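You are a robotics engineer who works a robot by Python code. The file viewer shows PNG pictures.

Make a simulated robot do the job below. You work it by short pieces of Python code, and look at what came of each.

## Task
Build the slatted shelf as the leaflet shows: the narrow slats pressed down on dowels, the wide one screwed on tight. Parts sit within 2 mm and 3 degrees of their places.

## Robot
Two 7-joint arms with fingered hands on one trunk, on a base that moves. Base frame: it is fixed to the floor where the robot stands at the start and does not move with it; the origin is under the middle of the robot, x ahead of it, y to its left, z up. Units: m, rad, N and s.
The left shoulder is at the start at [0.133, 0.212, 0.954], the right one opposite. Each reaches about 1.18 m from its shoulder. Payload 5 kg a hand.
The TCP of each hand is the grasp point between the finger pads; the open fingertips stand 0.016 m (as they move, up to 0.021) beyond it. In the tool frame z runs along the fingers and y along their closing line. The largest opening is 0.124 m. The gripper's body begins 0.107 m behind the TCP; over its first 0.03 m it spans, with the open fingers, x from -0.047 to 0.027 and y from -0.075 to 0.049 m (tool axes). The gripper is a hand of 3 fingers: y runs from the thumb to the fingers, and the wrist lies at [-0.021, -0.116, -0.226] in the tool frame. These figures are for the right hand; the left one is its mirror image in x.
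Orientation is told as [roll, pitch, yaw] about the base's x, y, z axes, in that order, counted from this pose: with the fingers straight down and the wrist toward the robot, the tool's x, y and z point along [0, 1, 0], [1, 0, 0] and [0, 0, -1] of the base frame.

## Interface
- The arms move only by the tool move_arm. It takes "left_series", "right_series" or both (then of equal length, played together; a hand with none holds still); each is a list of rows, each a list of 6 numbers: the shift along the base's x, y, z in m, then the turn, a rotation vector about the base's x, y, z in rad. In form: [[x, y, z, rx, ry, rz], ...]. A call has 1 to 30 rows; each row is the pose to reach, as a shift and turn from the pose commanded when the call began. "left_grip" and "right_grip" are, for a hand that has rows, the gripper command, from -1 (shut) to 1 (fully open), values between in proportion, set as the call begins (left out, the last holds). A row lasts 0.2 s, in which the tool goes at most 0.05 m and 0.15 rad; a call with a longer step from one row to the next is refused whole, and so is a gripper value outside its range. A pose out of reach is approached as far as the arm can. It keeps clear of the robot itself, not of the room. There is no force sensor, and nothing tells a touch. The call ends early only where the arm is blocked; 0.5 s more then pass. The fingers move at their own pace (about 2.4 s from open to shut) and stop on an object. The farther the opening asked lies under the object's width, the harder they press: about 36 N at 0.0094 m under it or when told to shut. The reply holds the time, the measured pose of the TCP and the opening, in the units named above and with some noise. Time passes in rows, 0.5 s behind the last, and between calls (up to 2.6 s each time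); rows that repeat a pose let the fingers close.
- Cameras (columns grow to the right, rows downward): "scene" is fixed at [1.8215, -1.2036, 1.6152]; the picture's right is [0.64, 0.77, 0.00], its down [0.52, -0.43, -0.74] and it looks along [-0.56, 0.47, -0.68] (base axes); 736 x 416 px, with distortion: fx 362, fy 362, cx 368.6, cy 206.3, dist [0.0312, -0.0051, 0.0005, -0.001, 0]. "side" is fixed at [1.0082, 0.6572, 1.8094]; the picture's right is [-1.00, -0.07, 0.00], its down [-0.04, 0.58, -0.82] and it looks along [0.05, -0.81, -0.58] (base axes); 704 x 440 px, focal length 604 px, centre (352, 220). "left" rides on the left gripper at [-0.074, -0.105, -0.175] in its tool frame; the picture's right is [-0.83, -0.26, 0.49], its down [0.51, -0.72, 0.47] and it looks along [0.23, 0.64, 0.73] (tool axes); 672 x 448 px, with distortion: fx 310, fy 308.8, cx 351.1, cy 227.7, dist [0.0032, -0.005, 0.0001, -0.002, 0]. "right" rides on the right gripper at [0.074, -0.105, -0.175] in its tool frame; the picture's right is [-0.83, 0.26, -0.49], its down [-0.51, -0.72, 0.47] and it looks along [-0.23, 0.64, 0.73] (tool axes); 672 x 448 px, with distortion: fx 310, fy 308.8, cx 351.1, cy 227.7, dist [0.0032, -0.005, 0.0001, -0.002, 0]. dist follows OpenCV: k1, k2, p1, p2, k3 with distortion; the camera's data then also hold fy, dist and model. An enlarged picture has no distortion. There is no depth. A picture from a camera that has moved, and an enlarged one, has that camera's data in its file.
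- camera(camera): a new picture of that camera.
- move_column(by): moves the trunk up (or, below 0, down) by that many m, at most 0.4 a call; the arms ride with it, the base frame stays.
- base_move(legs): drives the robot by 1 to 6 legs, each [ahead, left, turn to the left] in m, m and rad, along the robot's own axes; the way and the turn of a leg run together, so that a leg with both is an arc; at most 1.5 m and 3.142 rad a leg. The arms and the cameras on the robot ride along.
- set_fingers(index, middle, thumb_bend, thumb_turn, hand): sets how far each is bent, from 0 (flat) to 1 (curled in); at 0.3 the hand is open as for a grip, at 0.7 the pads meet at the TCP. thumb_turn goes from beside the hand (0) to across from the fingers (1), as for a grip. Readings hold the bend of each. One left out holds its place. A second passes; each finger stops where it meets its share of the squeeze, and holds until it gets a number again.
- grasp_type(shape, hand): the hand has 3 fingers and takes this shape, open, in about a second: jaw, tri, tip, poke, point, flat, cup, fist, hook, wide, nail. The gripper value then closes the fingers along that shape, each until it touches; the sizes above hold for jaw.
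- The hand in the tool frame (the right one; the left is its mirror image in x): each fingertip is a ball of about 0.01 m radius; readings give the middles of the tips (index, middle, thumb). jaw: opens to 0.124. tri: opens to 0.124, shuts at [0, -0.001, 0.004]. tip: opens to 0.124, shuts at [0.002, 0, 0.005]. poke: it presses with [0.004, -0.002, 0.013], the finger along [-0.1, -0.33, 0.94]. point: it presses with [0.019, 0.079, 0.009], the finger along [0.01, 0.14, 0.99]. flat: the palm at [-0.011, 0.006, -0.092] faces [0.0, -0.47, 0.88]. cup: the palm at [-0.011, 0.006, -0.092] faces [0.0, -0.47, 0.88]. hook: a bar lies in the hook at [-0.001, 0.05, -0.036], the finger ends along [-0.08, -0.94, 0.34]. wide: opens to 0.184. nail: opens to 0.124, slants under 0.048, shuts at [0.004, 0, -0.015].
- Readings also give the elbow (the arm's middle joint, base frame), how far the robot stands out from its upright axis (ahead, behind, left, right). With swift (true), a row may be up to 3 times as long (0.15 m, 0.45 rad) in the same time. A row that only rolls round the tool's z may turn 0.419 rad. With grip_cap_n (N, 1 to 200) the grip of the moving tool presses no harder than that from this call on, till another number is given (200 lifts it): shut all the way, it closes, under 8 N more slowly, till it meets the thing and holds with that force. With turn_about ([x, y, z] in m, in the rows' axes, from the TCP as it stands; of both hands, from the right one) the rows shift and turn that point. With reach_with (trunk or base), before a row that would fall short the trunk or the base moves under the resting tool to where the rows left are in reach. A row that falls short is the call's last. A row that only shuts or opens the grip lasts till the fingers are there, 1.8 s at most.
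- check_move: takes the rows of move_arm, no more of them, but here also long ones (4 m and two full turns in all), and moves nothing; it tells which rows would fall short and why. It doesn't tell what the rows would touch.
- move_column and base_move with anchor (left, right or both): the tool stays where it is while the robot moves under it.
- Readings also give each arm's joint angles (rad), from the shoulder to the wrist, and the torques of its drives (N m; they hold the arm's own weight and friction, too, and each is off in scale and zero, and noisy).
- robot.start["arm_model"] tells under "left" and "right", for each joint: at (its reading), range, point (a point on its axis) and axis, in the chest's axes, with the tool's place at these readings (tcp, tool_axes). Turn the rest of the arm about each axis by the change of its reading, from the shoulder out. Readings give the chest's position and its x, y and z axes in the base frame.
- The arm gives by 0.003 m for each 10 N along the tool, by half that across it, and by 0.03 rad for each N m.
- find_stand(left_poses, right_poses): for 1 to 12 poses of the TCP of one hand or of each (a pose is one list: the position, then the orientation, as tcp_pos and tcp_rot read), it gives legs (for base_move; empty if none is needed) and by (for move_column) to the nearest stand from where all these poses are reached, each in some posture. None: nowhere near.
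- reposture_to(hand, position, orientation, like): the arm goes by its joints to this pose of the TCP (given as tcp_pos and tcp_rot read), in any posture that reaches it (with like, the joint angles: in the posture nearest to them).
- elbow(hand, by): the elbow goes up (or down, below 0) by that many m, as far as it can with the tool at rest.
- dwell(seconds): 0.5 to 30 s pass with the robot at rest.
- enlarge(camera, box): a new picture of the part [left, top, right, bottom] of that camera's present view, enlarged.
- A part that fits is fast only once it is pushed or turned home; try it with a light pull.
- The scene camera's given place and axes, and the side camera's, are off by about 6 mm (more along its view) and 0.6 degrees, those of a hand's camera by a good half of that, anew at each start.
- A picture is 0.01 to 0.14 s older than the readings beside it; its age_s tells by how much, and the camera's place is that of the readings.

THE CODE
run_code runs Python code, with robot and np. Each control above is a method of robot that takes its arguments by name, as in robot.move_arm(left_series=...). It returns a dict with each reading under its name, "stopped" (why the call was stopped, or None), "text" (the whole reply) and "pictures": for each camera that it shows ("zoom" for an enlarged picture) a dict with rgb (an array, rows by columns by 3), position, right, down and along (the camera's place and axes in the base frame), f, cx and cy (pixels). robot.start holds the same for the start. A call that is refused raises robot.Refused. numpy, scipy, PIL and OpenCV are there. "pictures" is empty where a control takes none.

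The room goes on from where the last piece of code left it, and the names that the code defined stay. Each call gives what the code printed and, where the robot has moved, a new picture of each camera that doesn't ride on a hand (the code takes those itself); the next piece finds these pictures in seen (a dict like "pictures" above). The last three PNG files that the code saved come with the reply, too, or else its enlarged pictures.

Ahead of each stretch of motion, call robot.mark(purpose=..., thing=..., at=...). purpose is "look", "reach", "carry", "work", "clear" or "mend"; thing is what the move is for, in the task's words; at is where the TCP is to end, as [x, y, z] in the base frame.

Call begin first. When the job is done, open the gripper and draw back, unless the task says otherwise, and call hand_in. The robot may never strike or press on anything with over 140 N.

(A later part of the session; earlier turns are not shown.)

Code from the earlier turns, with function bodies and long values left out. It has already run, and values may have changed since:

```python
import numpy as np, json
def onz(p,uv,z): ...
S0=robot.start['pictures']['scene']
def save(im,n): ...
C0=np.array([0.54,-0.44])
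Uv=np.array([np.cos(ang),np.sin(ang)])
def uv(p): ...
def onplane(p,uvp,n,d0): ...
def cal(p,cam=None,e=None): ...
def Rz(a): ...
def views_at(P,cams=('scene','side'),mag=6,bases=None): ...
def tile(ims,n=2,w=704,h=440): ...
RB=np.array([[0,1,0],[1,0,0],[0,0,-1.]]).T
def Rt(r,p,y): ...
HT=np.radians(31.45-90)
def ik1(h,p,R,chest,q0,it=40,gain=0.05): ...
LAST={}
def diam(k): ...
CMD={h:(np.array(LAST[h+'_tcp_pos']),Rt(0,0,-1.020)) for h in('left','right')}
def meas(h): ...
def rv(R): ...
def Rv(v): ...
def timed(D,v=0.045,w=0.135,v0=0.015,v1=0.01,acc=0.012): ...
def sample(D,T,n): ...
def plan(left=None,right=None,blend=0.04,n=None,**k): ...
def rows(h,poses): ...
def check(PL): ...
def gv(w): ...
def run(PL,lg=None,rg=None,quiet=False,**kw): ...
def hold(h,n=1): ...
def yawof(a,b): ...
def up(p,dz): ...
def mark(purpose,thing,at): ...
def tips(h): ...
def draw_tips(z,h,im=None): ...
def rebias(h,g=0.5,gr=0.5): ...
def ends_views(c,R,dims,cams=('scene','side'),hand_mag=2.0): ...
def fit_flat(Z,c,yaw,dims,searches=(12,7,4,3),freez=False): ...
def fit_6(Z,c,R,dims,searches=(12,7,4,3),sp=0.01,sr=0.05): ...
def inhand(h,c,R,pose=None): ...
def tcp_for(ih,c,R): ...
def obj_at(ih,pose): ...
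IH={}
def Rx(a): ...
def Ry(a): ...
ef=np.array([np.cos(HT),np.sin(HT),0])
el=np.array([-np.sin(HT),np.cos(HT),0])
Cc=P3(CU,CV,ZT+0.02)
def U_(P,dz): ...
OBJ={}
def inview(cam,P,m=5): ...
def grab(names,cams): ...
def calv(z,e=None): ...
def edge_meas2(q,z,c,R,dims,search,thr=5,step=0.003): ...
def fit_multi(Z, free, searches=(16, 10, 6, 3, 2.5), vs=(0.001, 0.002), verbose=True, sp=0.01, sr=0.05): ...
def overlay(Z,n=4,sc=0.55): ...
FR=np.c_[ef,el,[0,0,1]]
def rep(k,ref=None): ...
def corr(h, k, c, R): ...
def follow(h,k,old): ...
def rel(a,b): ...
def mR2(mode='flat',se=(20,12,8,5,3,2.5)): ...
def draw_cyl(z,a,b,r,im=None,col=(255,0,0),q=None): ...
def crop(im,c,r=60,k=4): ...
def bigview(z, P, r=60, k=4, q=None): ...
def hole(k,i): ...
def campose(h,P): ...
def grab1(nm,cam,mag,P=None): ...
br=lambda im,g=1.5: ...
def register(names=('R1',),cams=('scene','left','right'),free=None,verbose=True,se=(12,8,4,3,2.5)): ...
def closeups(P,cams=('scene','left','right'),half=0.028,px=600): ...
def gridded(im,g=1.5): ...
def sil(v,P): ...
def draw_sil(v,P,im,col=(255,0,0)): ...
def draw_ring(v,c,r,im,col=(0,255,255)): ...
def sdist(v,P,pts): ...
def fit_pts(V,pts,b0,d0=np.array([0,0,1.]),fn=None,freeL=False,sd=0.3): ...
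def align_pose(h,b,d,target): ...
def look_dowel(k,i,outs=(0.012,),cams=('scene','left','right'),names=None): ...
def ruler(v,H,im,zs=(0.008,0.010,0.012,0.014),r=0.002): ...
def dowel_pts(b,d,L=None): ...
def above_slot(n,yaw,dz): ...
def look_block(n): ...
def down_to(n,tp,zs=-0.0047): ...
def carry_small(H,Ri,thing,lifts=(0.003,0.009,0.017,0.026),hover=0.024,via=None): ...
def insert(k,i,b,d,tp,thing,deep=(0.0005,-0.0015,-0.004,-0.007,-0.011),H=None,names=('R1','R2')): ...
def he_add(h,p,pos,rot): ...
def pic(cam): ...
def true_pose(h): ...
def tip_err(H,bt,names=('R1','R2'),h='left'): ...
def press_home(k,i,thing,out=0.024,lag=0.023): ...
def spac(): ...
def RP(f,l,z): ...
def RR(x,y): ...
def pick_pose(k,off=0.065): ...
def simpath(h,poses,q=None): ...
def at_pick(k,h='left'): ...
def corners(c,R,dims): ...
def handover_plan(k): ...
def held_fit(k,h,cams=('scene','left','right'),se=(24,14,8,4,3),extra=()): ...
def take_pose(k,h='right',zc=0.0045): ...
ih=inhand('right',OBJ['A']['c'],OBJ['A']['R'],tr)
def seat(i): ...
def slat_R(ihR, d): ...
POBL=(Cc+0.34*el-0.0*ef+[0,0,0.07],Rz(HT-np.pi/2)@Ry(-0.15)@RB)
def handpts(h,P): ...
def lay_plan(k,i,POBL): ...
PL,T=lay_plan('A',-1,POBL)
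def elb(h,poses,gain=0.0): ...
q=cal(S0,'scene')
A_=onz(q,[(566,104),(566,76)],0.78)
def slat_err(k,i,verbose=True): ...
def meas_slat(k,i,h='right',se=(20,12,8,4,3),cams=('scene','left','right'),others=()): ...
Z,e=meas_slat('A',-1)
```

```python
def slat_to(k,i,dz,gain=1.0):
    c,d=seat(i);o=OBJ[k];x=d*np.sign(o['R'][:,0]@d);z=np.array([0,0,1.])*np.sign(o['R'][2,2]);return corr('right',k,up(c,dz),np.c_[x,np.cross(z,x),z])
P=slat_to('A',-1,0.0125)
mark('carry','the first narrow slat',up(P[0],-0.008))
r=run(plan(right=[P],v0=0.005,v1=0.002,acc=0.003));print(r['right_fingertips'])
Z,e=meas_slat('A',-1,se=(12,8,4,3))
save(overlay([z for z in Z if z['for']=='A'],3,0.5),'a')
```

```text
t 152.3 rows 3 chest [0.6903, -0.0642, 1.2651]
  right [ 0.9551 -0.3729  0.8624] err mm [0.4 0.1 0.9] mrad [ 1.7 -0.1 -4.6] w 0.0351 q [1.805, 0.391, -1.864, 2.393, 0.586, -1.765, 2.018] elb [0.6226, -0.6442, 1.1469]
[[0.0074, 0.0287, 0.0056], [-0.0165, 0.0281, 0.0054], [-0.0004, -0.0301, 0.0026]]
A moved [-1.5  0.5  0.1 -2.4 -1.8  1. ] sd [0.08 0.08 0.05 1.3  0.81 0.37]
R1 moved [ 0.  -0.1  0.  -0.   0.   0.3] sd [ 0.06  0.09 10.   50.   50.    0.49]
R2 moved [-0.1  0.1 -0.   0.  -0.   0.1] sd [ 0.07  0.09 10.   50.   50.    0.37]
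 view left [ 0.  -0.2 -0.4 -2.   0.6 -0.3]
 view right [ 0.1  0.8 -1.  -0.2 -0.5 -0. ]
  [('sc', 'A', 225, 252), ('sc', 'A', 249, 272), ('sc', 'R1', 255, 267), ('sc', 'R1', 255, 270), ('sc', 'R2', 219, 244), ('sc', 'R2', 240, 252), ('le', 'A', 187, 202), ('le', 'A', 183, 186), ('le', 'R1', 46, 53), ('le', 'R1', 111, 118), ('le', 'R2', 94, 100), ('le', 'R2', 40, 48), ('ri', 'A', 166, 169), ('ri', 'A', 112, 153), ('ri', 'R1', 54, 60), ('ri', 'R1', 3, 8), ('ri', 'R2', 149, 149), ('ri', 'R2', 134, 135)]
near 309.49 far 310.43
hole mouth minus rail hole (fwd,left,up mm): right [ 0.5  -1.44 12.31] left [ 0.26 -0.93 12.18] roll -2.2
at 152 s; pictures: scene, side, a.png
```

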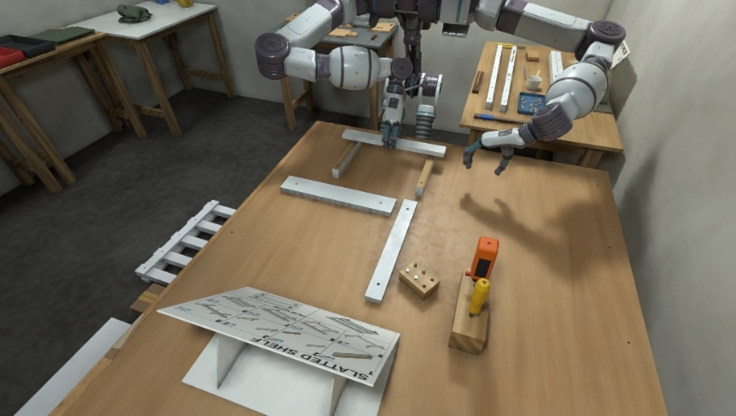

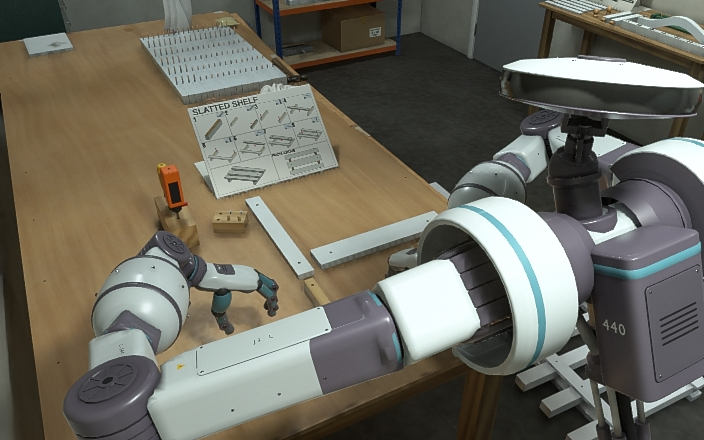

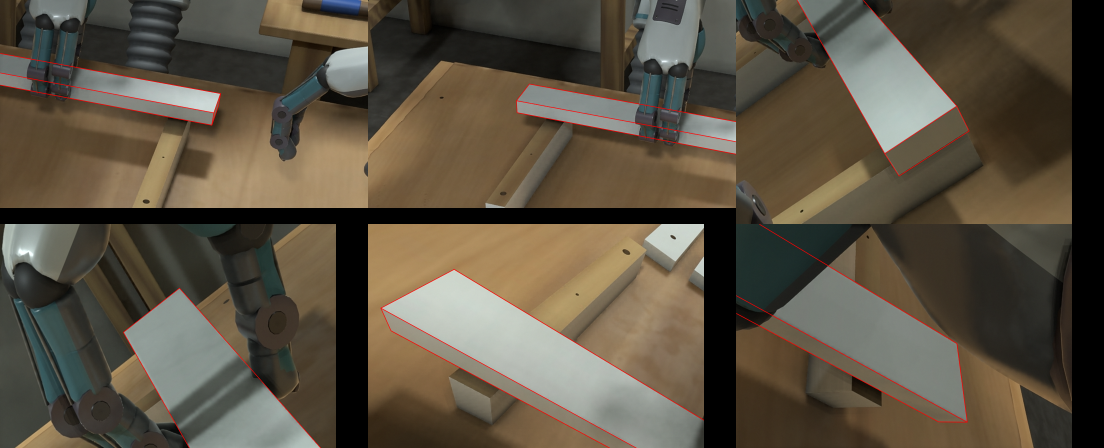

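```python
m=(e[0]+e[1])/2
P=(CMD['right'][0]-FR@np.array([m[0],m[1]+0.0001,0.0008]),CMD['right'][1])
r=run({'right':[P]})
Z,e=meas_slat('A',-1,se=(8,4,3))
m=(e[0]+e[1])/2
if max(np.abs(e[0][:2]).max(),np.abs(e[1][:2]).max())<0.0009:
    P=(CMD['right'][0]-FR@np.array([0.5*m[0],0.5*m[1],m[2]]),CMD['right'][1])
    mark('work','the first narrow slat',P[0])
    r=run({'right':[U_(P,s_) for s_ in(0.0100,0.0085,0.007,0.005,0.0025,0.0)]});print(r['right_fingertips'],r['right_joint torques'])
    Z,e=meas_slat('A',-1,se=(12,8,4,3));rel('R1','R2')
save(overlay([z for z in Z if z['for']=='A'],3,0.5),'a')
```

```text
t 152.9 rows 1 chest [0.6904, -0.0642, 1.265]
  right [ 0.955  -0.3721  0.8613] err mm [-0.4  0.   0.6] mrad [ 1.7 -0.1 -4.6] w 0.0347 q [1.803, 0.387, -1.864, 2.389, 0.586, -1.765, 2.019] elb [0.6286, -0.6448, 1.1468]
A moved [  4.8   3.7   0.5  13.6 -27.2  18. ] sd [0.32 0.18 0.09 1.77 1.19 0.67]
R1 moved [ 0.   0.  -0.   0.   0.   0.1] sd [ 0.08  0.11 10.   50.   50.    0.53]
R2 moved [-0.1  0.1 -0.   0.   0.   0.1] sd [ 0.08  0.11 10.   50.   50.    0.39]
 view left [ 0.3 -0.6 -0.5 -1.4  1.1 -0.4]
 view right [ 0.4  1.  -0.4 -0.3 -1.9  0.1]
  [('sc', 'A', 210, 238), ('sc', 'A', 219, 243), ('sc', 'R1', 244, 249), ('sc', 'R1', 243, 247), ('sc', 'R2', 228, 241), ('sc', 'R2', 249, 256), ('le', 'A', 19, 43), ('le', 'A', 12, 29), ('le', 'R1', 51, 62), ('le', 'R1', 126, 142), ('le', 'R2', 104, 110), ('le', 'R2', 42, 53), ('ri', 'A', 3, 9), ('ri', 'A', 6, 13), ('ri', 'R1', 59, 62), ('ri', 'R1', 6, 13), ('ri', 'R2', 143, 149), ('ri', 'R2', 139, 141)]
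near 309.46 far 310.39
hole mouth minus rail hole (fwd,left,up mm): right [3.13 6.28 7.01] left [-2.51  6.67 16.24] roll -4.1
at 153 s; pictures: scene, side, a.png
```

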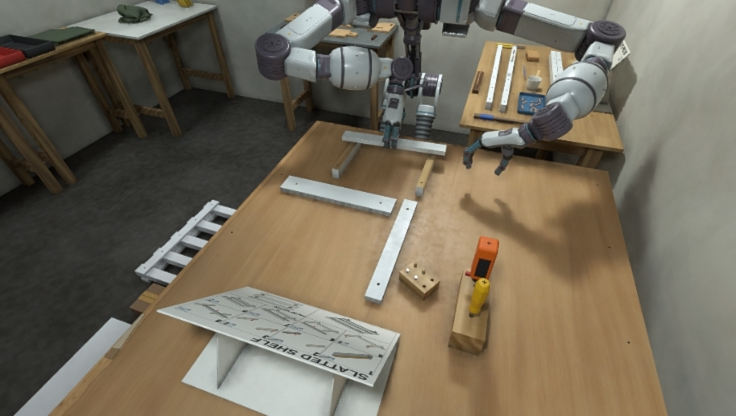

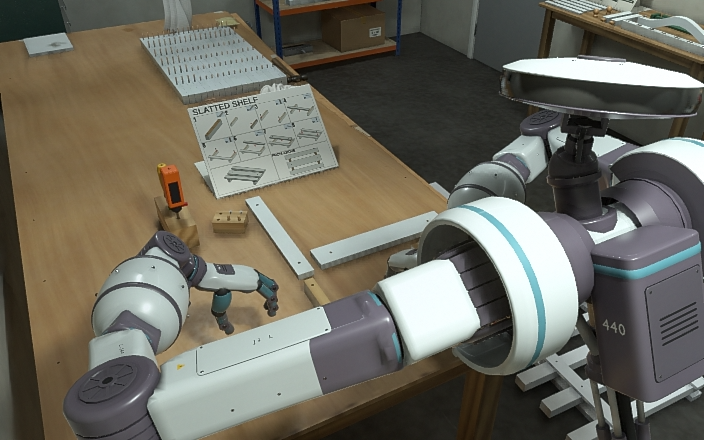

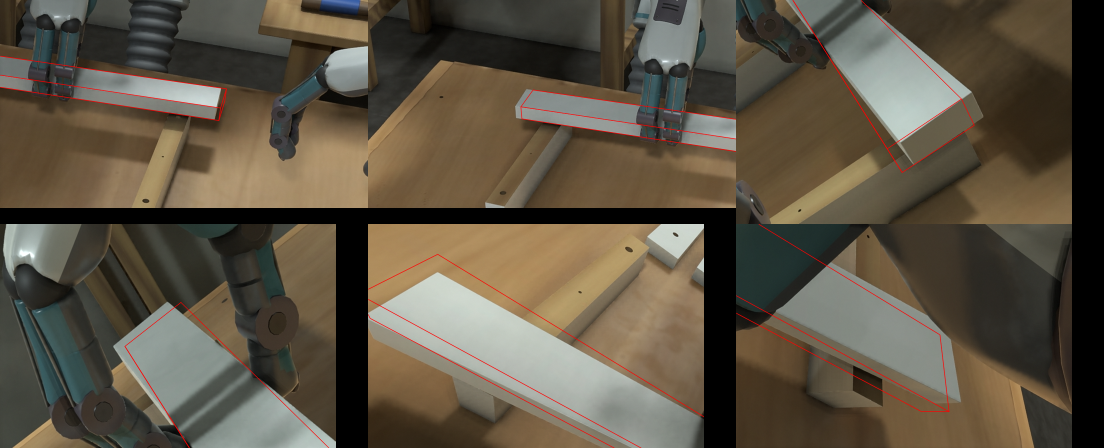

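```python
c,d=seat(-1);o=OBJ['A'];x=d*np.sign(o['R'][:,0]@d);z=np.array([0,0,1.])*np.sign(o['R'][2,2])
o['c']=up(c,0.0115);o['R']=Rz(0.05)@np.c_[x,np.cross(z,x),z]
Z=grab(['A'],['scene','left','right']);fit_multi(Z,{'A':'6'},searches=(40,30,20,12,8,4,3))
Z,e=meas_slat('A',-1,h=None,se=(8,4,3));print(LAST['right_fingertips'],LAST['right_bend'])
IH['right']=inhand('right',o['c'],o['R'],true_pose('right'));print(IH['right'])
save(overlay([z for z in Z if z['for']=='A'],3,0.5),'a')
save(tile([br(z['rgb'],1.3) for z in views_at(o['c'],('scene','left'))+views_at(o['c'],('right',),mag=3)]),'b')
```

```text
A moved [ 1.6 -0.8  0.8  5.8 -4.8  3.2] sd [0.48 0.38 0.36 1.52 1.17 1.08]
 view left [ 0.6 -1.8  4.9 -0.1 -0.1 -2.1]
 view right [ 1.5 -0.1 -0.8 -3.1 -0.9 -0.2]
  [('sc', 'A', 212, 256), ('sc', 'A', 242, 264), ('le', 'A', 152, 208), ('le', 'A', 133, 146), ('ri', 'A', 172, 174), ('ri', 'A', 109, 139)]
A moved [-1.5  0.8 -1.1 -0.4 -1.8 -0.7] sd [0.09 0.08 0.06 1.27 0.87 0.37]
R1 moved [-0.   0.   0.  -0.  -0.   0.1] sd [ 0.06  0.09 10.   50.   50.    0.51]
R2 moved [ 0.1 -0.1  0.  -0.   0.  -0.2] sd [ 0.07  0.1  10.   50.   50.    0.36]
 view left [-0.5 -0.1 -0.7 -2.1 -0.2 -0.4]
 view right [ 0.4  1.2 -0.5 -1.  -2.3 -0.5]
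  [('sc', 'A', 223, 249), ('sc', 'A', 239, 263), ('sc', 'R1', 243, 249), ('sc', 'R1', 243, 247), ('sc', 'R2', 232, 243), ('sc', 'R2', 249, 257), ('le', 'A', 132, 184), ('le', 'A', 150, 176), ('le', 'R1', 50, 59), ('le', 'R1', 110, 121), ('le', 'R2', 98, 109), ('le', 'R2', 42, 50), ('ri', 'A', 150, 171), ('ri', 'A', 106, 141), ('ri', 'R1', 54, 62), ('ri', 'R1', 9, 13), ('ri', 'R2', 144, 151), ('ri', 'R2', 139, 143)]
near 309.51 far 310.39
hole mouth minus rail hole (fwd,left,up mm): right [8.24 0.14 9.86] left [-8.19  0.28 12.49] roll 1.2
[[0.0097, 0.0271, 0.0045], [-0.0151, 0.0277, 0.0049], [-0.0012, -0.0305, 0.0028]] [0.59, 0.58, 0.58, 1.0]
(array([-0.0028, -0.0002,  0.0057]), array([[-0.9992, -0.038 ,  0.0092],
       [ 0.038 , -0.9993,  0.0045],
       [ 0.0091,  0.0049,  0.9999]]))
at 153 s; pictures: a.png, b.png
```

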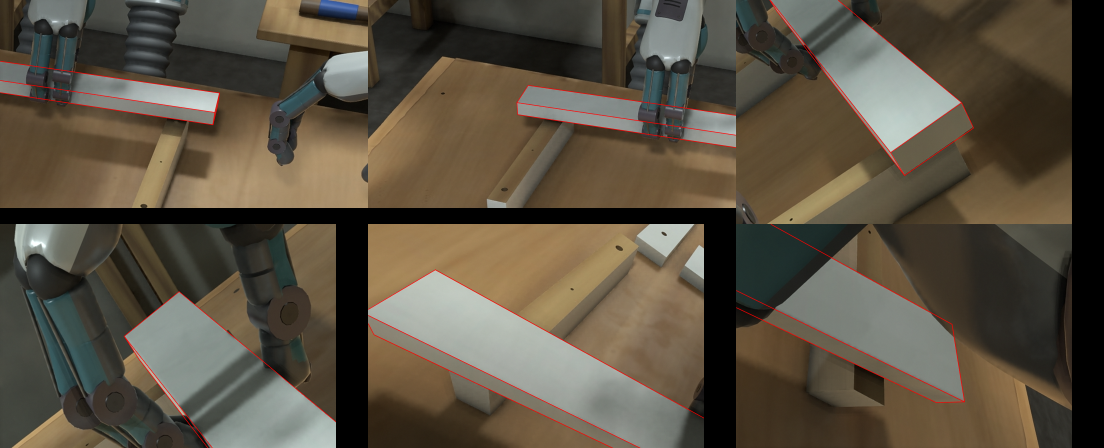

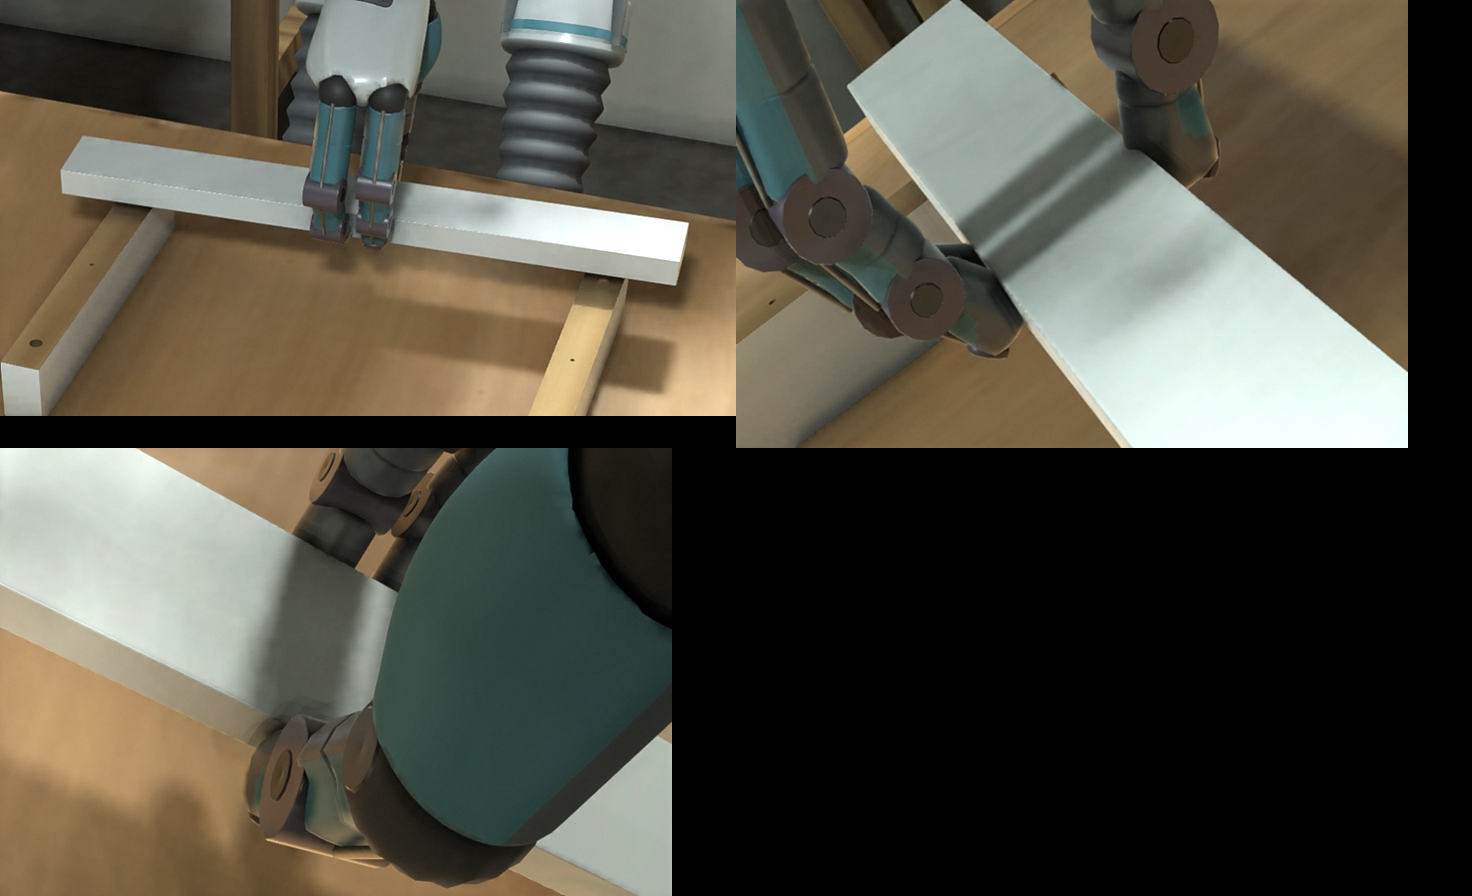

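```python
P=slat_to('A',-1,0.0125);Q=CMD['right']
mark('mend','the first narrow slat',P[0])
PL=plan(right=[U_(Q,0.003),P],blend=0.003,v0=0.005,v1=0.003,acc=0.004)
r=run(PL);print(r['right_fingertips'],r['right_bend'])
def quick(k,i,se=(30,20,12,8,4,3)):
    OBJ[k]['c'],OBJ[k]['R']=obj_at(IH['right'],meas('right'))
    Z=grab([k],['scene','left','right']);fit_multi(Z,{k:'6'},searches=se,verbose=False)
    Z=grab([k,'R1','R2'],['scene','left','right']);fit_multi(Z,{k:'6','R1':'flat','R2':'flat'},searches=(6,4,3),verbose=False)
    IH['right']=inhand('right',OBJ[k]['c'],OBJ[k]['R'],true_pose('right'));print('in-hand yaw,pitch',(IH['right'][1][1:,0]*1000).round(1),end=' ');return Z,slat_err(k,i)
Z,e=quick('A',-1)
r=robot.dwell(seconds=1.5);LAST.update({k:v for k,v in r.items() if k not in('pictures','text')});print(r['right_fingertips'],r['right_bend'],r['right_width'])
Z,e=quick('A',-1)
save(overlay([z for z in Z if z['for']=='A'],3,0.5),'a')
```

```text
t 153.8 rows 3 chest [0.6905, -0.0642, 1.265]
  right [ 0.9552 -0.3725  0.8639] err mm [-0.1 -0.2  1.8] mrad [ 1.5 -1.9  3.4] w 0.0347 q [1.791, 0.374, -1.852, 2.382, 0.6, -1.808, 2.053] elb [0.6309, -0.6435, 1.1363]
[[0.0097, 0.0271, 0.0045], [-0.0151, 0.0277, 0.0049], [-0.0012, -0.0305, 0.0028]] [0.59, 0.58, 0.57, 1.0]
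in-hand yaw,pitch [27.   7.3] hole mouth minus rail hole (fwd,left,up mm): right [-0.57  0.02 12.14] left [ 0.96  0.48 12.39] roll -1.0
[[0.0077, 0.0272, 0.0053], [-0.0158, 0.028, 0.0051], [0.0008, -0.0304, 0.0027]] [0.59, 0.59, 0.57, 1.0] 0.0352
in-hand yaw,pitch [-16.7  -1.9] hole mouth minus rail hole (fwd,left,up mm): right [-7.29 -0.02 13.75] left [ 7.65  0.09 10.91] roll -6.7
at 155 s; pictures: scene, side, a.png
```

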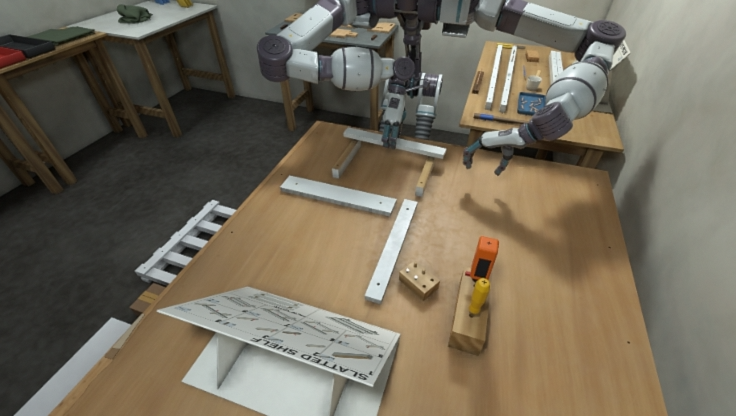

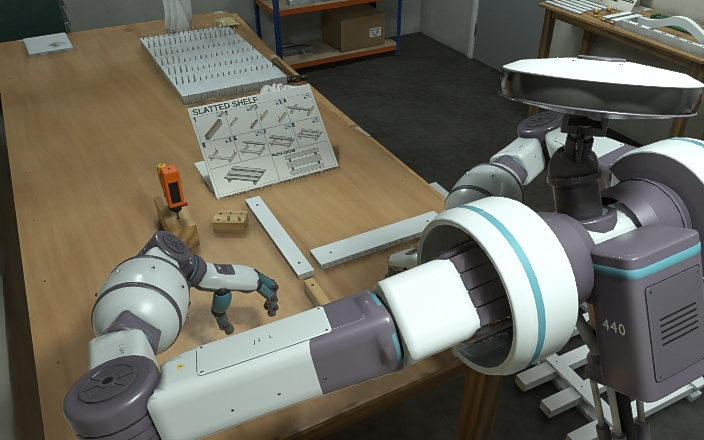

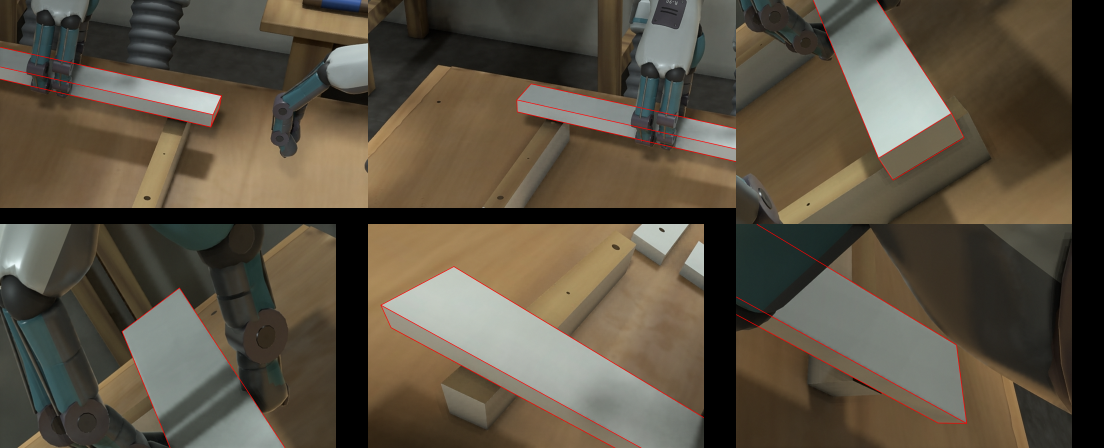

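```python
def dwell(t):
    r=robot.dwell(seconds=t);LAST.update({k:v for k,v in r.items() if k not in('pictures','text')});return r
r=run(hold('right'),rg=gv(0.039),quiet=True);print(r['clock'],r['right_fingertips'],r['right_width'])
Z,e=quick('A',-1)
for _ in range(3):
    r=dwell(0.8);print(r['clock'],r['right_fingertips'],r['right_width']);Z,e=quick('A',-1)
save(overlay([z for z in Z if z['for']=='A'],3,0.4),'a')
```

```text
156.0 [[0.0087, 0.0298, 0.0053], [-0.0157, 0.0295, 0.0053], [0.0006, -0.0341, 0.0039]] 0.0409
in-hand yaw,pitch [-17.4   6.4] hole mouth minus rail hole (fwd,left,up mm): right [-8.05  0.12  9.93] left [7.16 0.21 9.66] roll 7.3
156.8 [[0.0082, 0.0288, 0.0055], [-0.0157, 0.0295, 0.0053], [0.0006, -0.0328, 0.0036]] 0.0432
in-hand yaw,pitch [-17.9   6.2] hole mouth minus rail hole (fwd,left,up mm): right [-8.07  0.14  9.99] left [7.25 0.19 9.61] roll 21.6
157.6 [[0.0083, 0.0279, 0.0051], [-0.0151, 0.0288, 0.0043], [-0.0003, -0.0326, 0.0022]] 0.0402
in-hand yaw,pitch [-7.9  6. ] hole mouth minus rail hole (fwd,left,up mm): right [-6.27  0.1   9.97] left [6.05 0.34 9.65] roll 16.0
158.4 [[0.009, 0.029, 0.0041], [-0.0151, 0.0288, 0.0043], [0.0017, -0.0314, 0.0027]] 0.0412
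in-hand yaw,pitch [-8.7  6.3] hole mouth minus rail hole (fwd,left,up mm): right [-6.35  0.24 10.01] left [6.14 0.43 9.72] roll 12.8
at 158 s; pictures: scene, side, a.png
```

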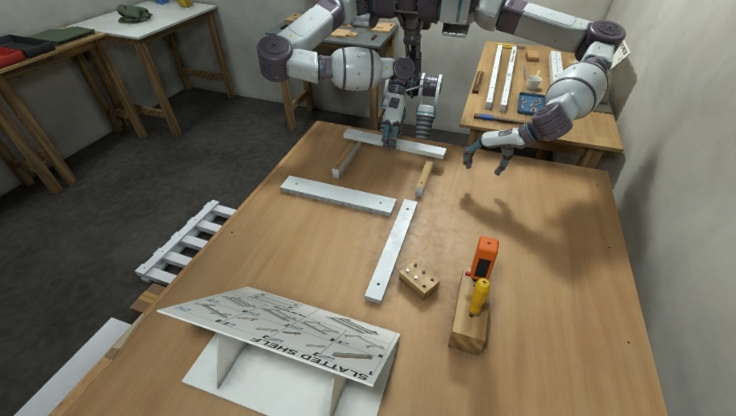

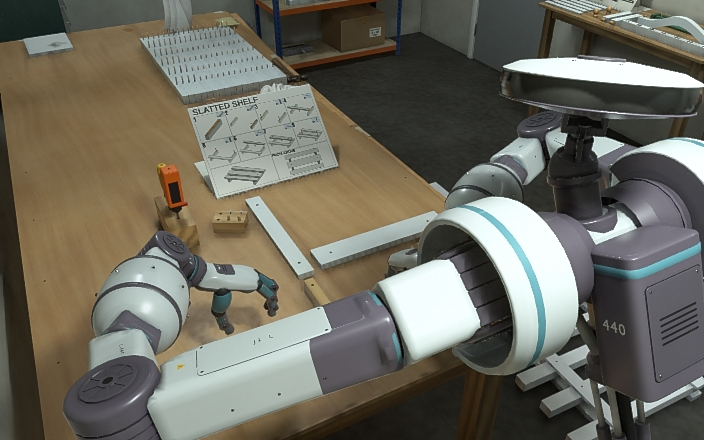

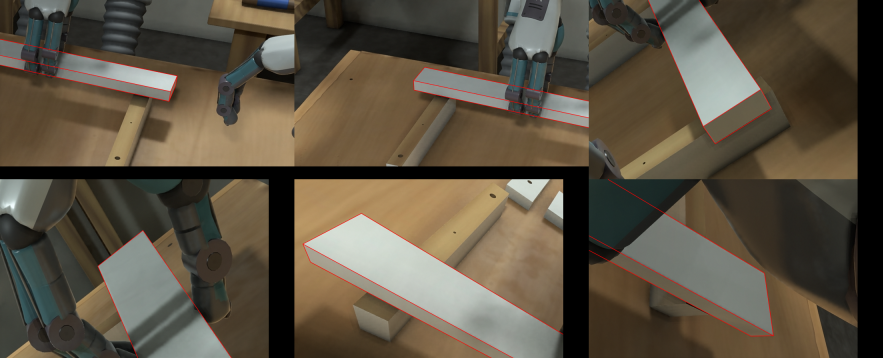

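```python
def try_seat(k,i,thing,n=3,lift=False,tol=0.0009):
    e=slat_err(k,i,False)
    for a in range(n):
        P=slat_to(k,i,0.0118);Q=CMD['right']
        run({'right':([U_(Q,0.002)] if (lift and a==0) else [])+[P]},quiet=True)
        Z,e=quick(k,i);m=(e[0]+e[1])/2
        if max(np.hypot(*e[0][:2]),np.hypot(*e[1][:2]))<tol:
            P=(CMD['right'][0]-FR@np.array([0.5*m[0],0.5*m[1],m[2]]),CMD['right'][1]);mark('work',thing,P[0])
            r=run({'right':[U_(P,s_) for s_ in(0.0088,0.0065,0.004,0.0015)]});Z,e=quick(k,i);rel('R1','R2');return True,Z,e
    return False,Z,e
mark('carry','the first narrow slat',up(seat(-1)[0],0.008))
ok,Z,e=try_seat('A',-1,'the first narrow slat',n=2,lift=True);print(ok)
save(overlay([z for z in Z if z['for']=='A'],3,0.5),'a')
```

```text
in-hand yaw,pitch [-24.8   4.9] hole mouth minus rail hole (fwd,left,up mm): right [-2.45 -0.56 11.91] left [4.02 0.   9.79] roll 5.4
in-hand yaw,pitch [-24.    2.7] hole mouth minus rail hole (fwd,left,up mm): right [-1.02 -0.37 11.17] left [-0.43  0.17 11.61] roll 1.8
False
at 160 s; pictures: scene, side, a.png
```

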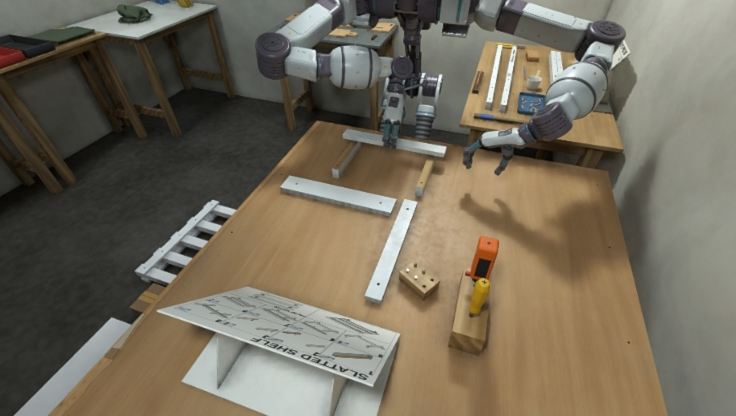

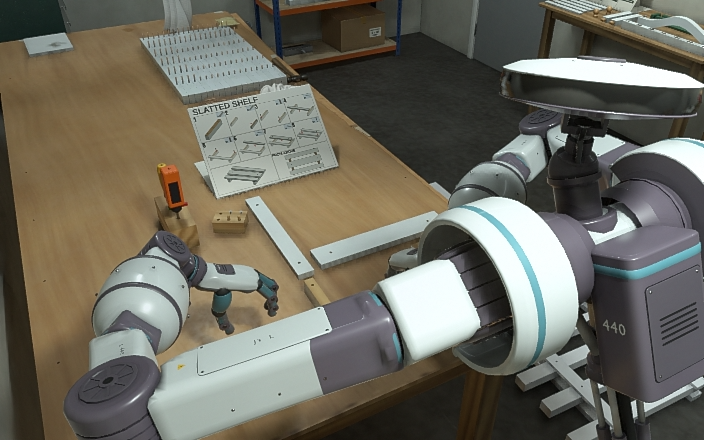

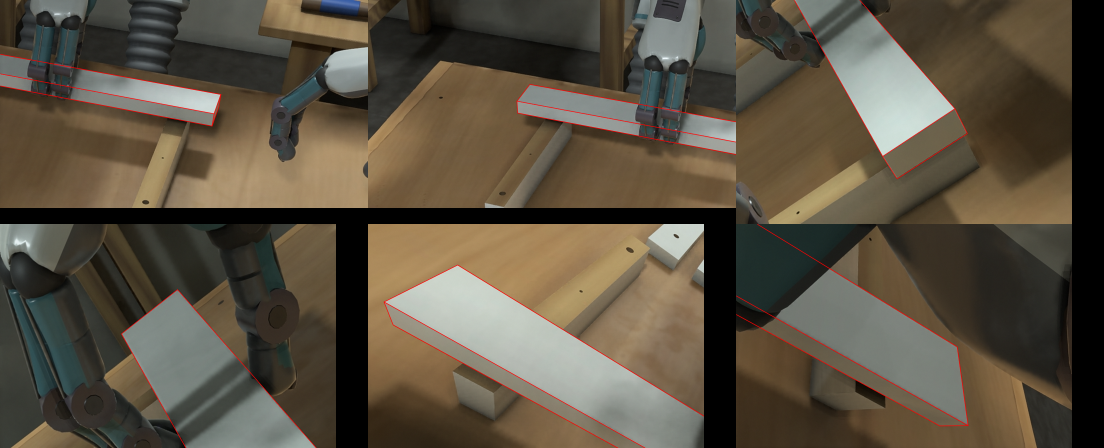

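```python
Z,e=quick('A',-1,se=(14,8,4,3));m=(e[0]+e[1])/2
if max(np.hypot(*e[0][:2]),np.hypot(*e[1][:2]))<0.0014:
    P=(CMD['right'][0]-FR@np.array([0.9*m[0],0.9*m[1],m[2]]),Rz(0.7*(e[1][0]-e[0][0])/0.31)@CMD['right'][1]);mark('work','the first narrow slat',P[0])
    r=run({'right':[U_(P,s_) for s_ in(0.0105,0.0088,0.0065,0.004,0.0015)]});Z,e=quick('A',-1);rel('R1','R2');spac()
save(overlay([z for z in Z if z['for']=='A'],3,0.5),'a')
```

```text
in-hand yaw,pitch [-24.    2.5] hole mouth minus rail hole (fwd,left,up mm): right [-0.96 -0.43 11.1 ] left [-0.4   0.16 11.57] roll 1.6
t 161.5 rows 5 chest [0.6902, -0.0639, 1.2635]
  right [ 0.9558 -0.3712  0.8582] err mm [0.8 0.6 3.1] mrad [ 0.1 -1.   0.1] w 0.0413 q [1.806, 0.384, -1.883, 2.395, 0.555, -1.766, 2.021] elb [0.6246, -0.6475, 1.1463]
in-hand yaw,pitch [-27.6   0.3] hole mouth minus rail hole (fwd,left,up mm): right [0.11 0.17 6.38] left [0.12 0.   6.29] roll -2.2
R2 in R1 [ -2.06 310.27   0.  ] [0.  0.  1.2]
near 310.17 far 310.39
at 161 s; pictures: scene, side, a.png
```

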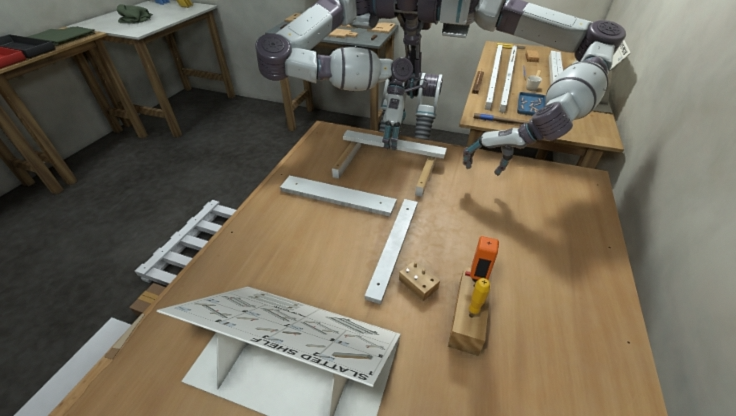

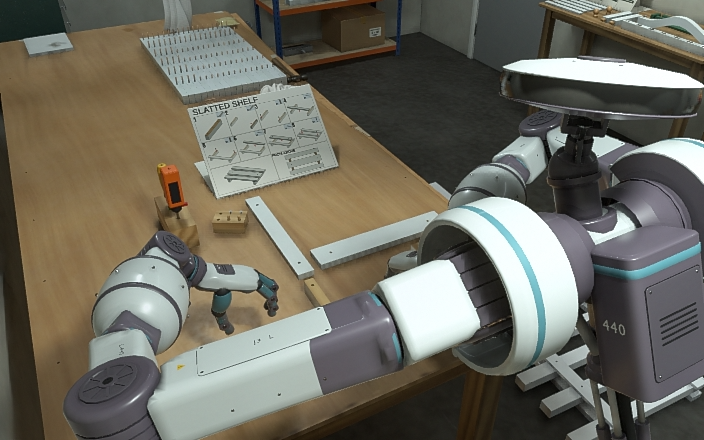

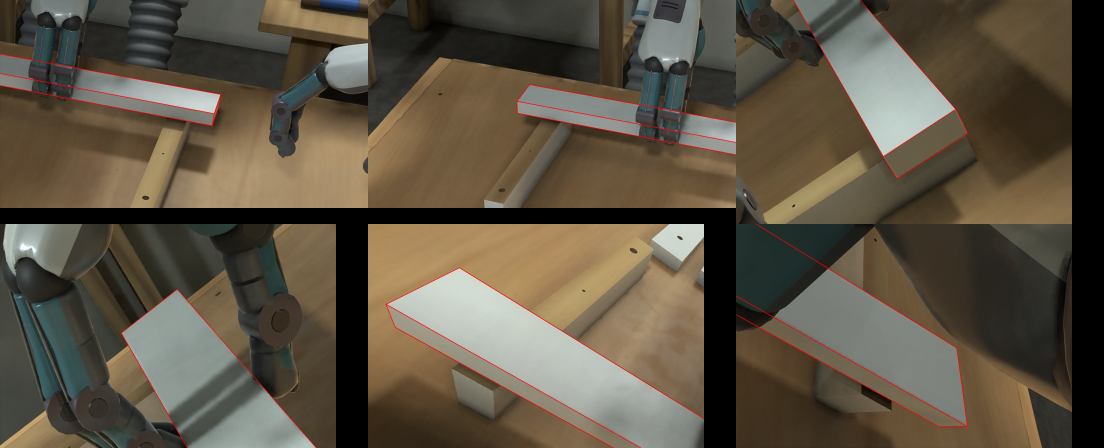

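```python
def skew():
    a=OBJ['R1']['R'][:,0]+OBJ['R2']['R'][:,0];a/=np.linalg.norm(a);s_=float((OBJ['R2']['c']-OBJ['R1']['c'])@a);print('skew mm %.2f'%(s_*1000));return s_
skew()
P=U_(CMD['right'],0.0035)
mark('work','the first narrow slat',P[0])
r=run({'right':[P,(P[0],Rz(-0.01)@P[1]),(P[0],Rz(-0.02)@P[1])]});Z,e=quick('A',-1,se=(14,8,4,3));rel('R1','R2');spac();skew()
save(overlay([z for z in Z if z['for']=='A'],3,0.4),'a')
```

```text
skew mm -1.87
t 163.1 rows 3 chest [0.6903, -0.0638, 1.2635]
  right [ 0.9556 -0.371   0.8585] err mm [ 0.6  0.8 -0.1] mrad [ 0.1 -1.   1.1] w 0.0408 q [1.799, 0.38, -1.876, 2.393, 0.56, -1.782, 2.033] elb [0.6263, -0.6432, 1.1422]
in-hand yaw,pitch [-7.1 -0.6] hole mouth minus rail hole (fwd,left,up mm): right [0.14 0.19 6.36] left [0.18 0.05 6.2 ] roll -2.1
R2 in R1 [ -2.26 310.48   0.  ] [0.  0.  3.9]
near 310.14 far 310.83
skew mm -1.66
at 163 s; pictures: scene, side, a.png
```

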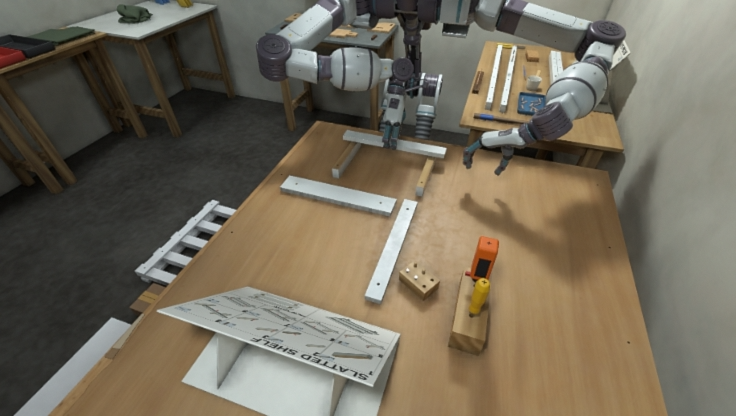

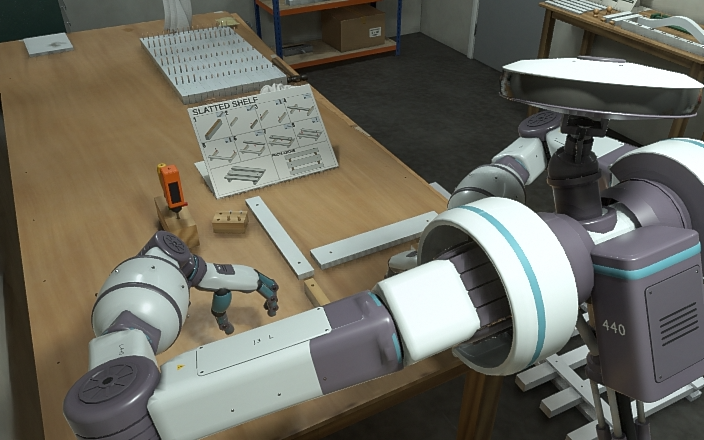

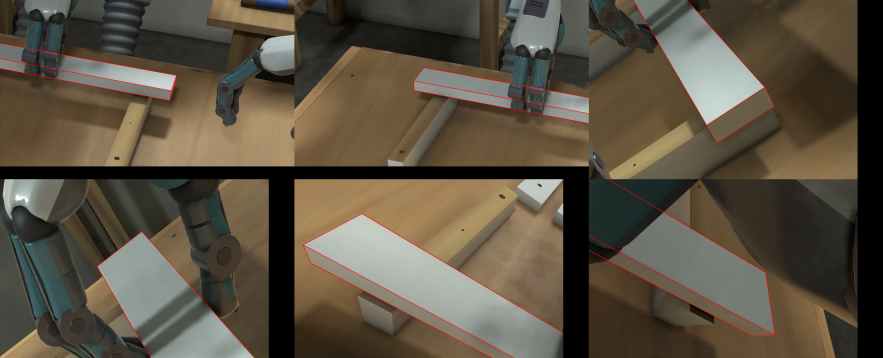

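```python
P=CMD['right'];P=(up(P[0],-0.004),Rz(0.02)@P[1])
mark('clear','the first narrow slat',P[0])
r=run({'right':[P]},quiet=True)
r=run(hold('right'),rg=gv(0.066))
def frame(k='A',i=-1,cams=('scene','left','right'),se=(12,8,4,3),more=()):
    Z=grab([k,'R1','R2']+list(more),list(cams));fr={k:'6','R1':'flat','R2':'flat'};fr.update({m:'6' for m in more});fit_multi(Z,fr,searches=se,verbose=False);slat_err(k,i);rel('R1','R2');spac()
    d=OBJ[k]['R'][:,0]*np.sign(OBJ[k]['R'][:,0]@el);ang=[float(OBJ[n]['R'][:,0]@d) for n in('R1','R2')];print('far holes off square (mm, +left)',(np.array(ang)*180).round(2));return Z,np.array(ang)*0.18
Z,off=frame();save(overlay([z for z in Z if z['for']=='A'],3,0.4),'a')
```

```text
t 165.2 rows 1 chest [0.69, -0.0639, 1.2644]
  right [ 0.9534 -0.3707  0.8546] err mm [-1.6  1.1 -0. ] mrad [1.8 0.1 0.1] w 0.0639 q [1.798, 0.387, -1.887, 2.391, 0.545, -1.763, 2.019] elb [0.6236, -0.6448, 1.142]
hole mouth minus rail hole (fwd,left,up mm): right [0.08 0.17 5.92] left [0.12 0.02 5.79] roll -1.8
R2 in R1 [ -2.18 310.47   0.  ] [0.  0.  3.6]
near 310.15 far 310.80
far holes off square (mm, +left) [-1.24 -0.59]
at 165 s; pictures: scene, side, a.png
```

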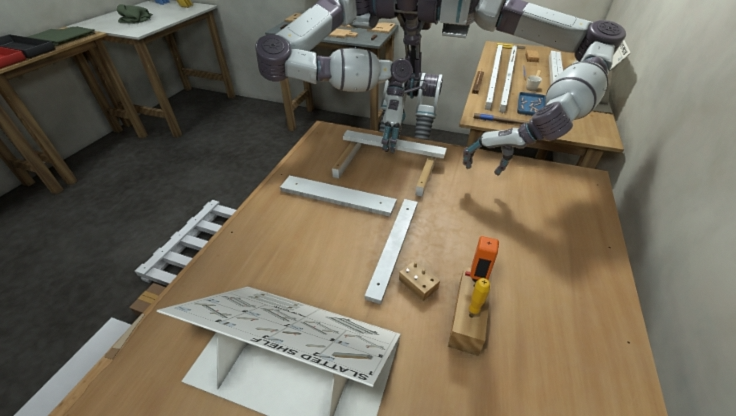

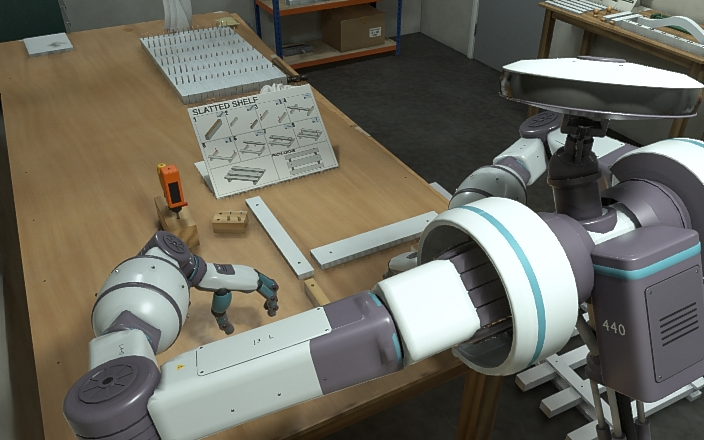

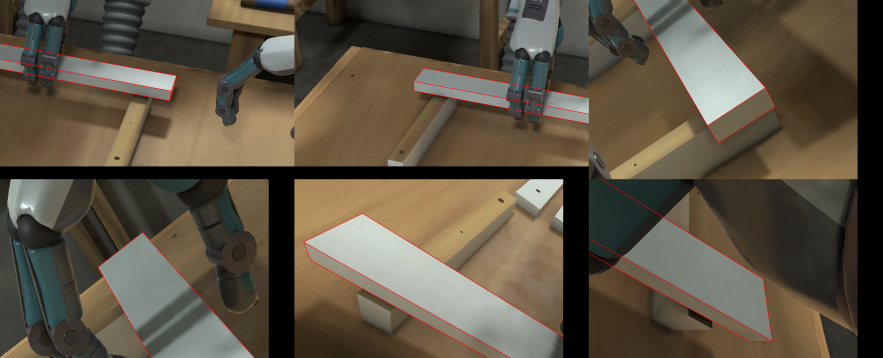

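```python
Rn1=Rt(0,0,HT+np.pi/2);F1=hole('R1',1)
nud=(up(F1,-0.016)+0.004*ef+0.0165*el,Rn1);P=CMD['right']
PL=plan(right=[U_(P,0.045),(0.5*(P[0]+nud[0])+[0,0,0.065]+0.03*ef,Rv(0.5*rv(Rn1@P[1].T))@P[1]),U_(nud,0.055),nud],blend=0.03,v1=0.006);check(PL);print(elb('right',PL['right'])[::3].T)
mark('reach','the first rail',nud[0])
r=run(PL)
Z,off=frame(se=(8,4,3))
tr=true_pose('right');o=OBJ['R1'];th=o['R'].T@(tr[0]+tr[1]@np.array(r['right_fingertips'][2])-o['c']);print('thumb',th*1000,r['right_fingertips'])
save(tile([br(z['rgb']) for z in views_at(F1,('scene',))+views_at(F1,('right',),mag=3)]),'a')
```

```text
16 rows: every row is in reach
right fingertips at the last pose, as now bent (base frame): [[0.958, -0.572, 0.815], [0.971, -0.593, 0.815], [0.89, -0.625, 0.816]]
[[-0.03 -0.12 -0.19 -0.2  -0.2  -0.19]
 [-0.22 -0.19 -0.15 -0.14 -0.14 -0.15]
 [ 1.15  1.21  1.26  1.31  1.29  1.25]
 [ 0.1   0.11  0.24  0.4   0.45  0.48]]
t 168.8 rows 16 chest [0.6894, -0.064, 1.2628]
  right [ 0.926  -0.6014  0.8196] err mm [-1.9 -0.   0. ] mrad [2.2 0.2 1.1] w 0.064 q [2.002, 0.792, -1.997, 1.822, 1.958, -0.632, -0.852] elb [0.4368, -0.6632, 1.231]
hole mouth minus rail hole (fwd,left,up mm): right [ 0.09 -0.    5.83] left [-0.26  0.09  5.8 ] roll -9.8
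R2 in R1 [ -1.93 310.41   0.  ] [0.  0.  5.6]
near 309.91 far 310.93
far holes off square (mm, +left) [-1.33 -0.31]
thumb [ 95.9101 -29.5335   0.547 ] [[0.009, 0.0423, 0.0053], [-0.0162, 0.0422, 0.0059], [-0.0005, -0.043, 0.0041]]
at 169 s; pictures: scene, side, a.png
```

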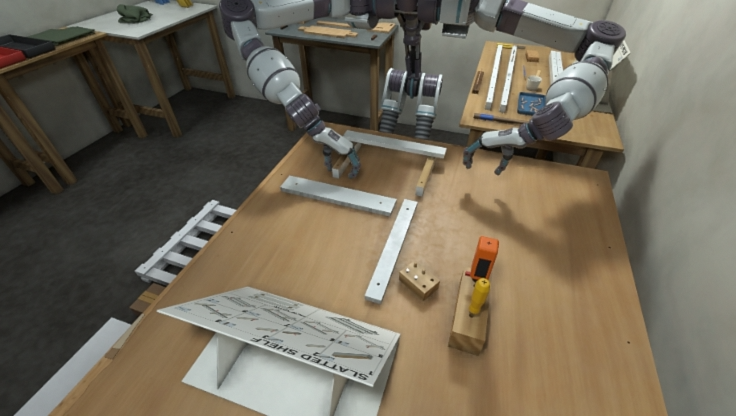

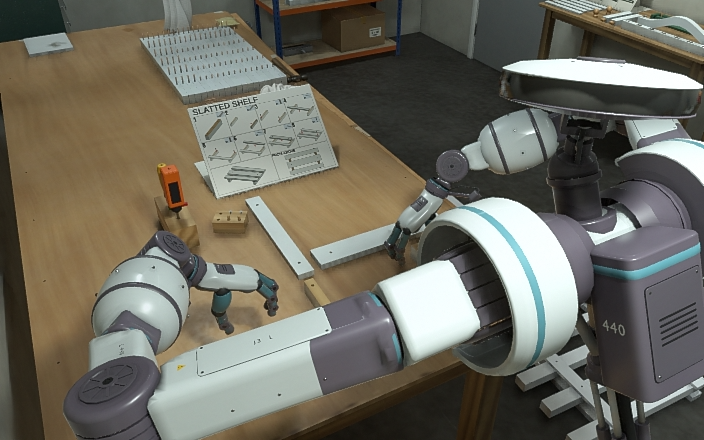

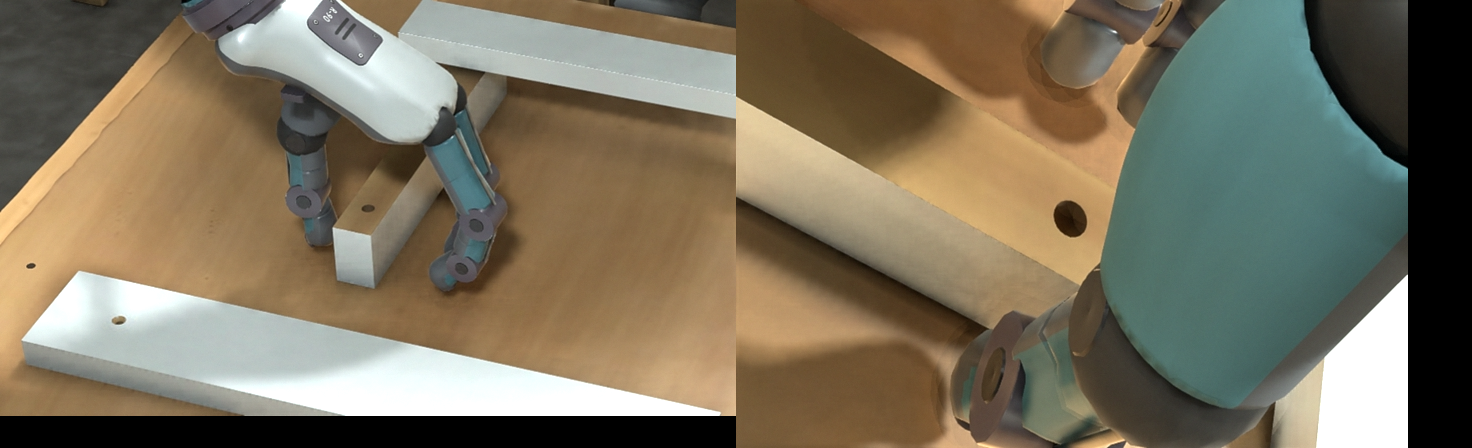

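```python
mark('work','the first rail',CMD['right'][0]+0.007*el)
P=CMD['right'];r=run({'right':[(P[0]+0.003*el,P[1]),(P[0]+0.005*el,P[1])]},quiet=True)
for a in range(3):
    Z,off=frame(se=(8,4,3));tr=true_pose('right');o=OBJ['R1'];th=o['R'].T@(tr[0]+tr[1]@np.array([-0.0005,-0.043,0.0035])-o['c']);print('thumb',th*1000)
    if off[0]>-0.00045: break
    step=min(0.0012,-off[0]-0.0002+max(0,-th[1]-0.0238));P=CMD['right'];r=run({'right':[(P[0]+step*el,P[1])]},quiet=True);print('step',step)
else: Z,off=frame(se=(8,4,3))
save(overlay([z for z in Z if z['for']=='R1'],3,0.4),'a')
```

```text
hole mouth minus rail hole (fwd,left,up mm): right [-0.04  0.03  5.87] left [-0.2   0.05  5.87] roll -10.3
R2 in R1 [ -2.15 310.42   0.  ] [0.  0.  4.9]
near 309.99 far 310.87
far holes off square (mm, +left) [-1.34 -0.46]
thumb [ 96.2598 -24.4676   1.2498]
step 0.0012
hole mouth minus rail hole (fwd,left,up mm): right [0.21 0.03 5.88] left [-0.3   0.06  5.86] roll -10.1
R2 in R1 [ -1.91 310.45   0.  ] [0.  0.  5.3]
near 309.98 far 310.93
far holes off square (mm, +left) [-1.4  -0.44]
thumb [ 96.291  -23.5969   1.2617]
step 0.001199253839359564
hole mouth minus rail hole (fwd,left,up mm): right [0.09 0.04 5.93] left [-0.2   0.08  5.94] roll -10.2
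R2 in R1 [ -0.63 310.01   0.  ] [0.  0.  0.5]
near 309.96 far 310.06
far holes off square (mm, +left) [-0.53 -0.44]
thumb [ 95.4665 -22.4354   1.1632]
step 0.00033401457965430393
hole mouth minus rail hole (fwd,left,up mm): right [0.14 0.04 5.9 ] left [-0.39  0.02  5.88] roll -10.3
R2 in R1 [  2.18 309.27   0.  ] [ 0.   0.  -8.2]
near 310.02 far 308.54
far holes off square (mm, +left) [ 0.96 -0.52]
at 171 s; pictures: scene, side, a.png
```

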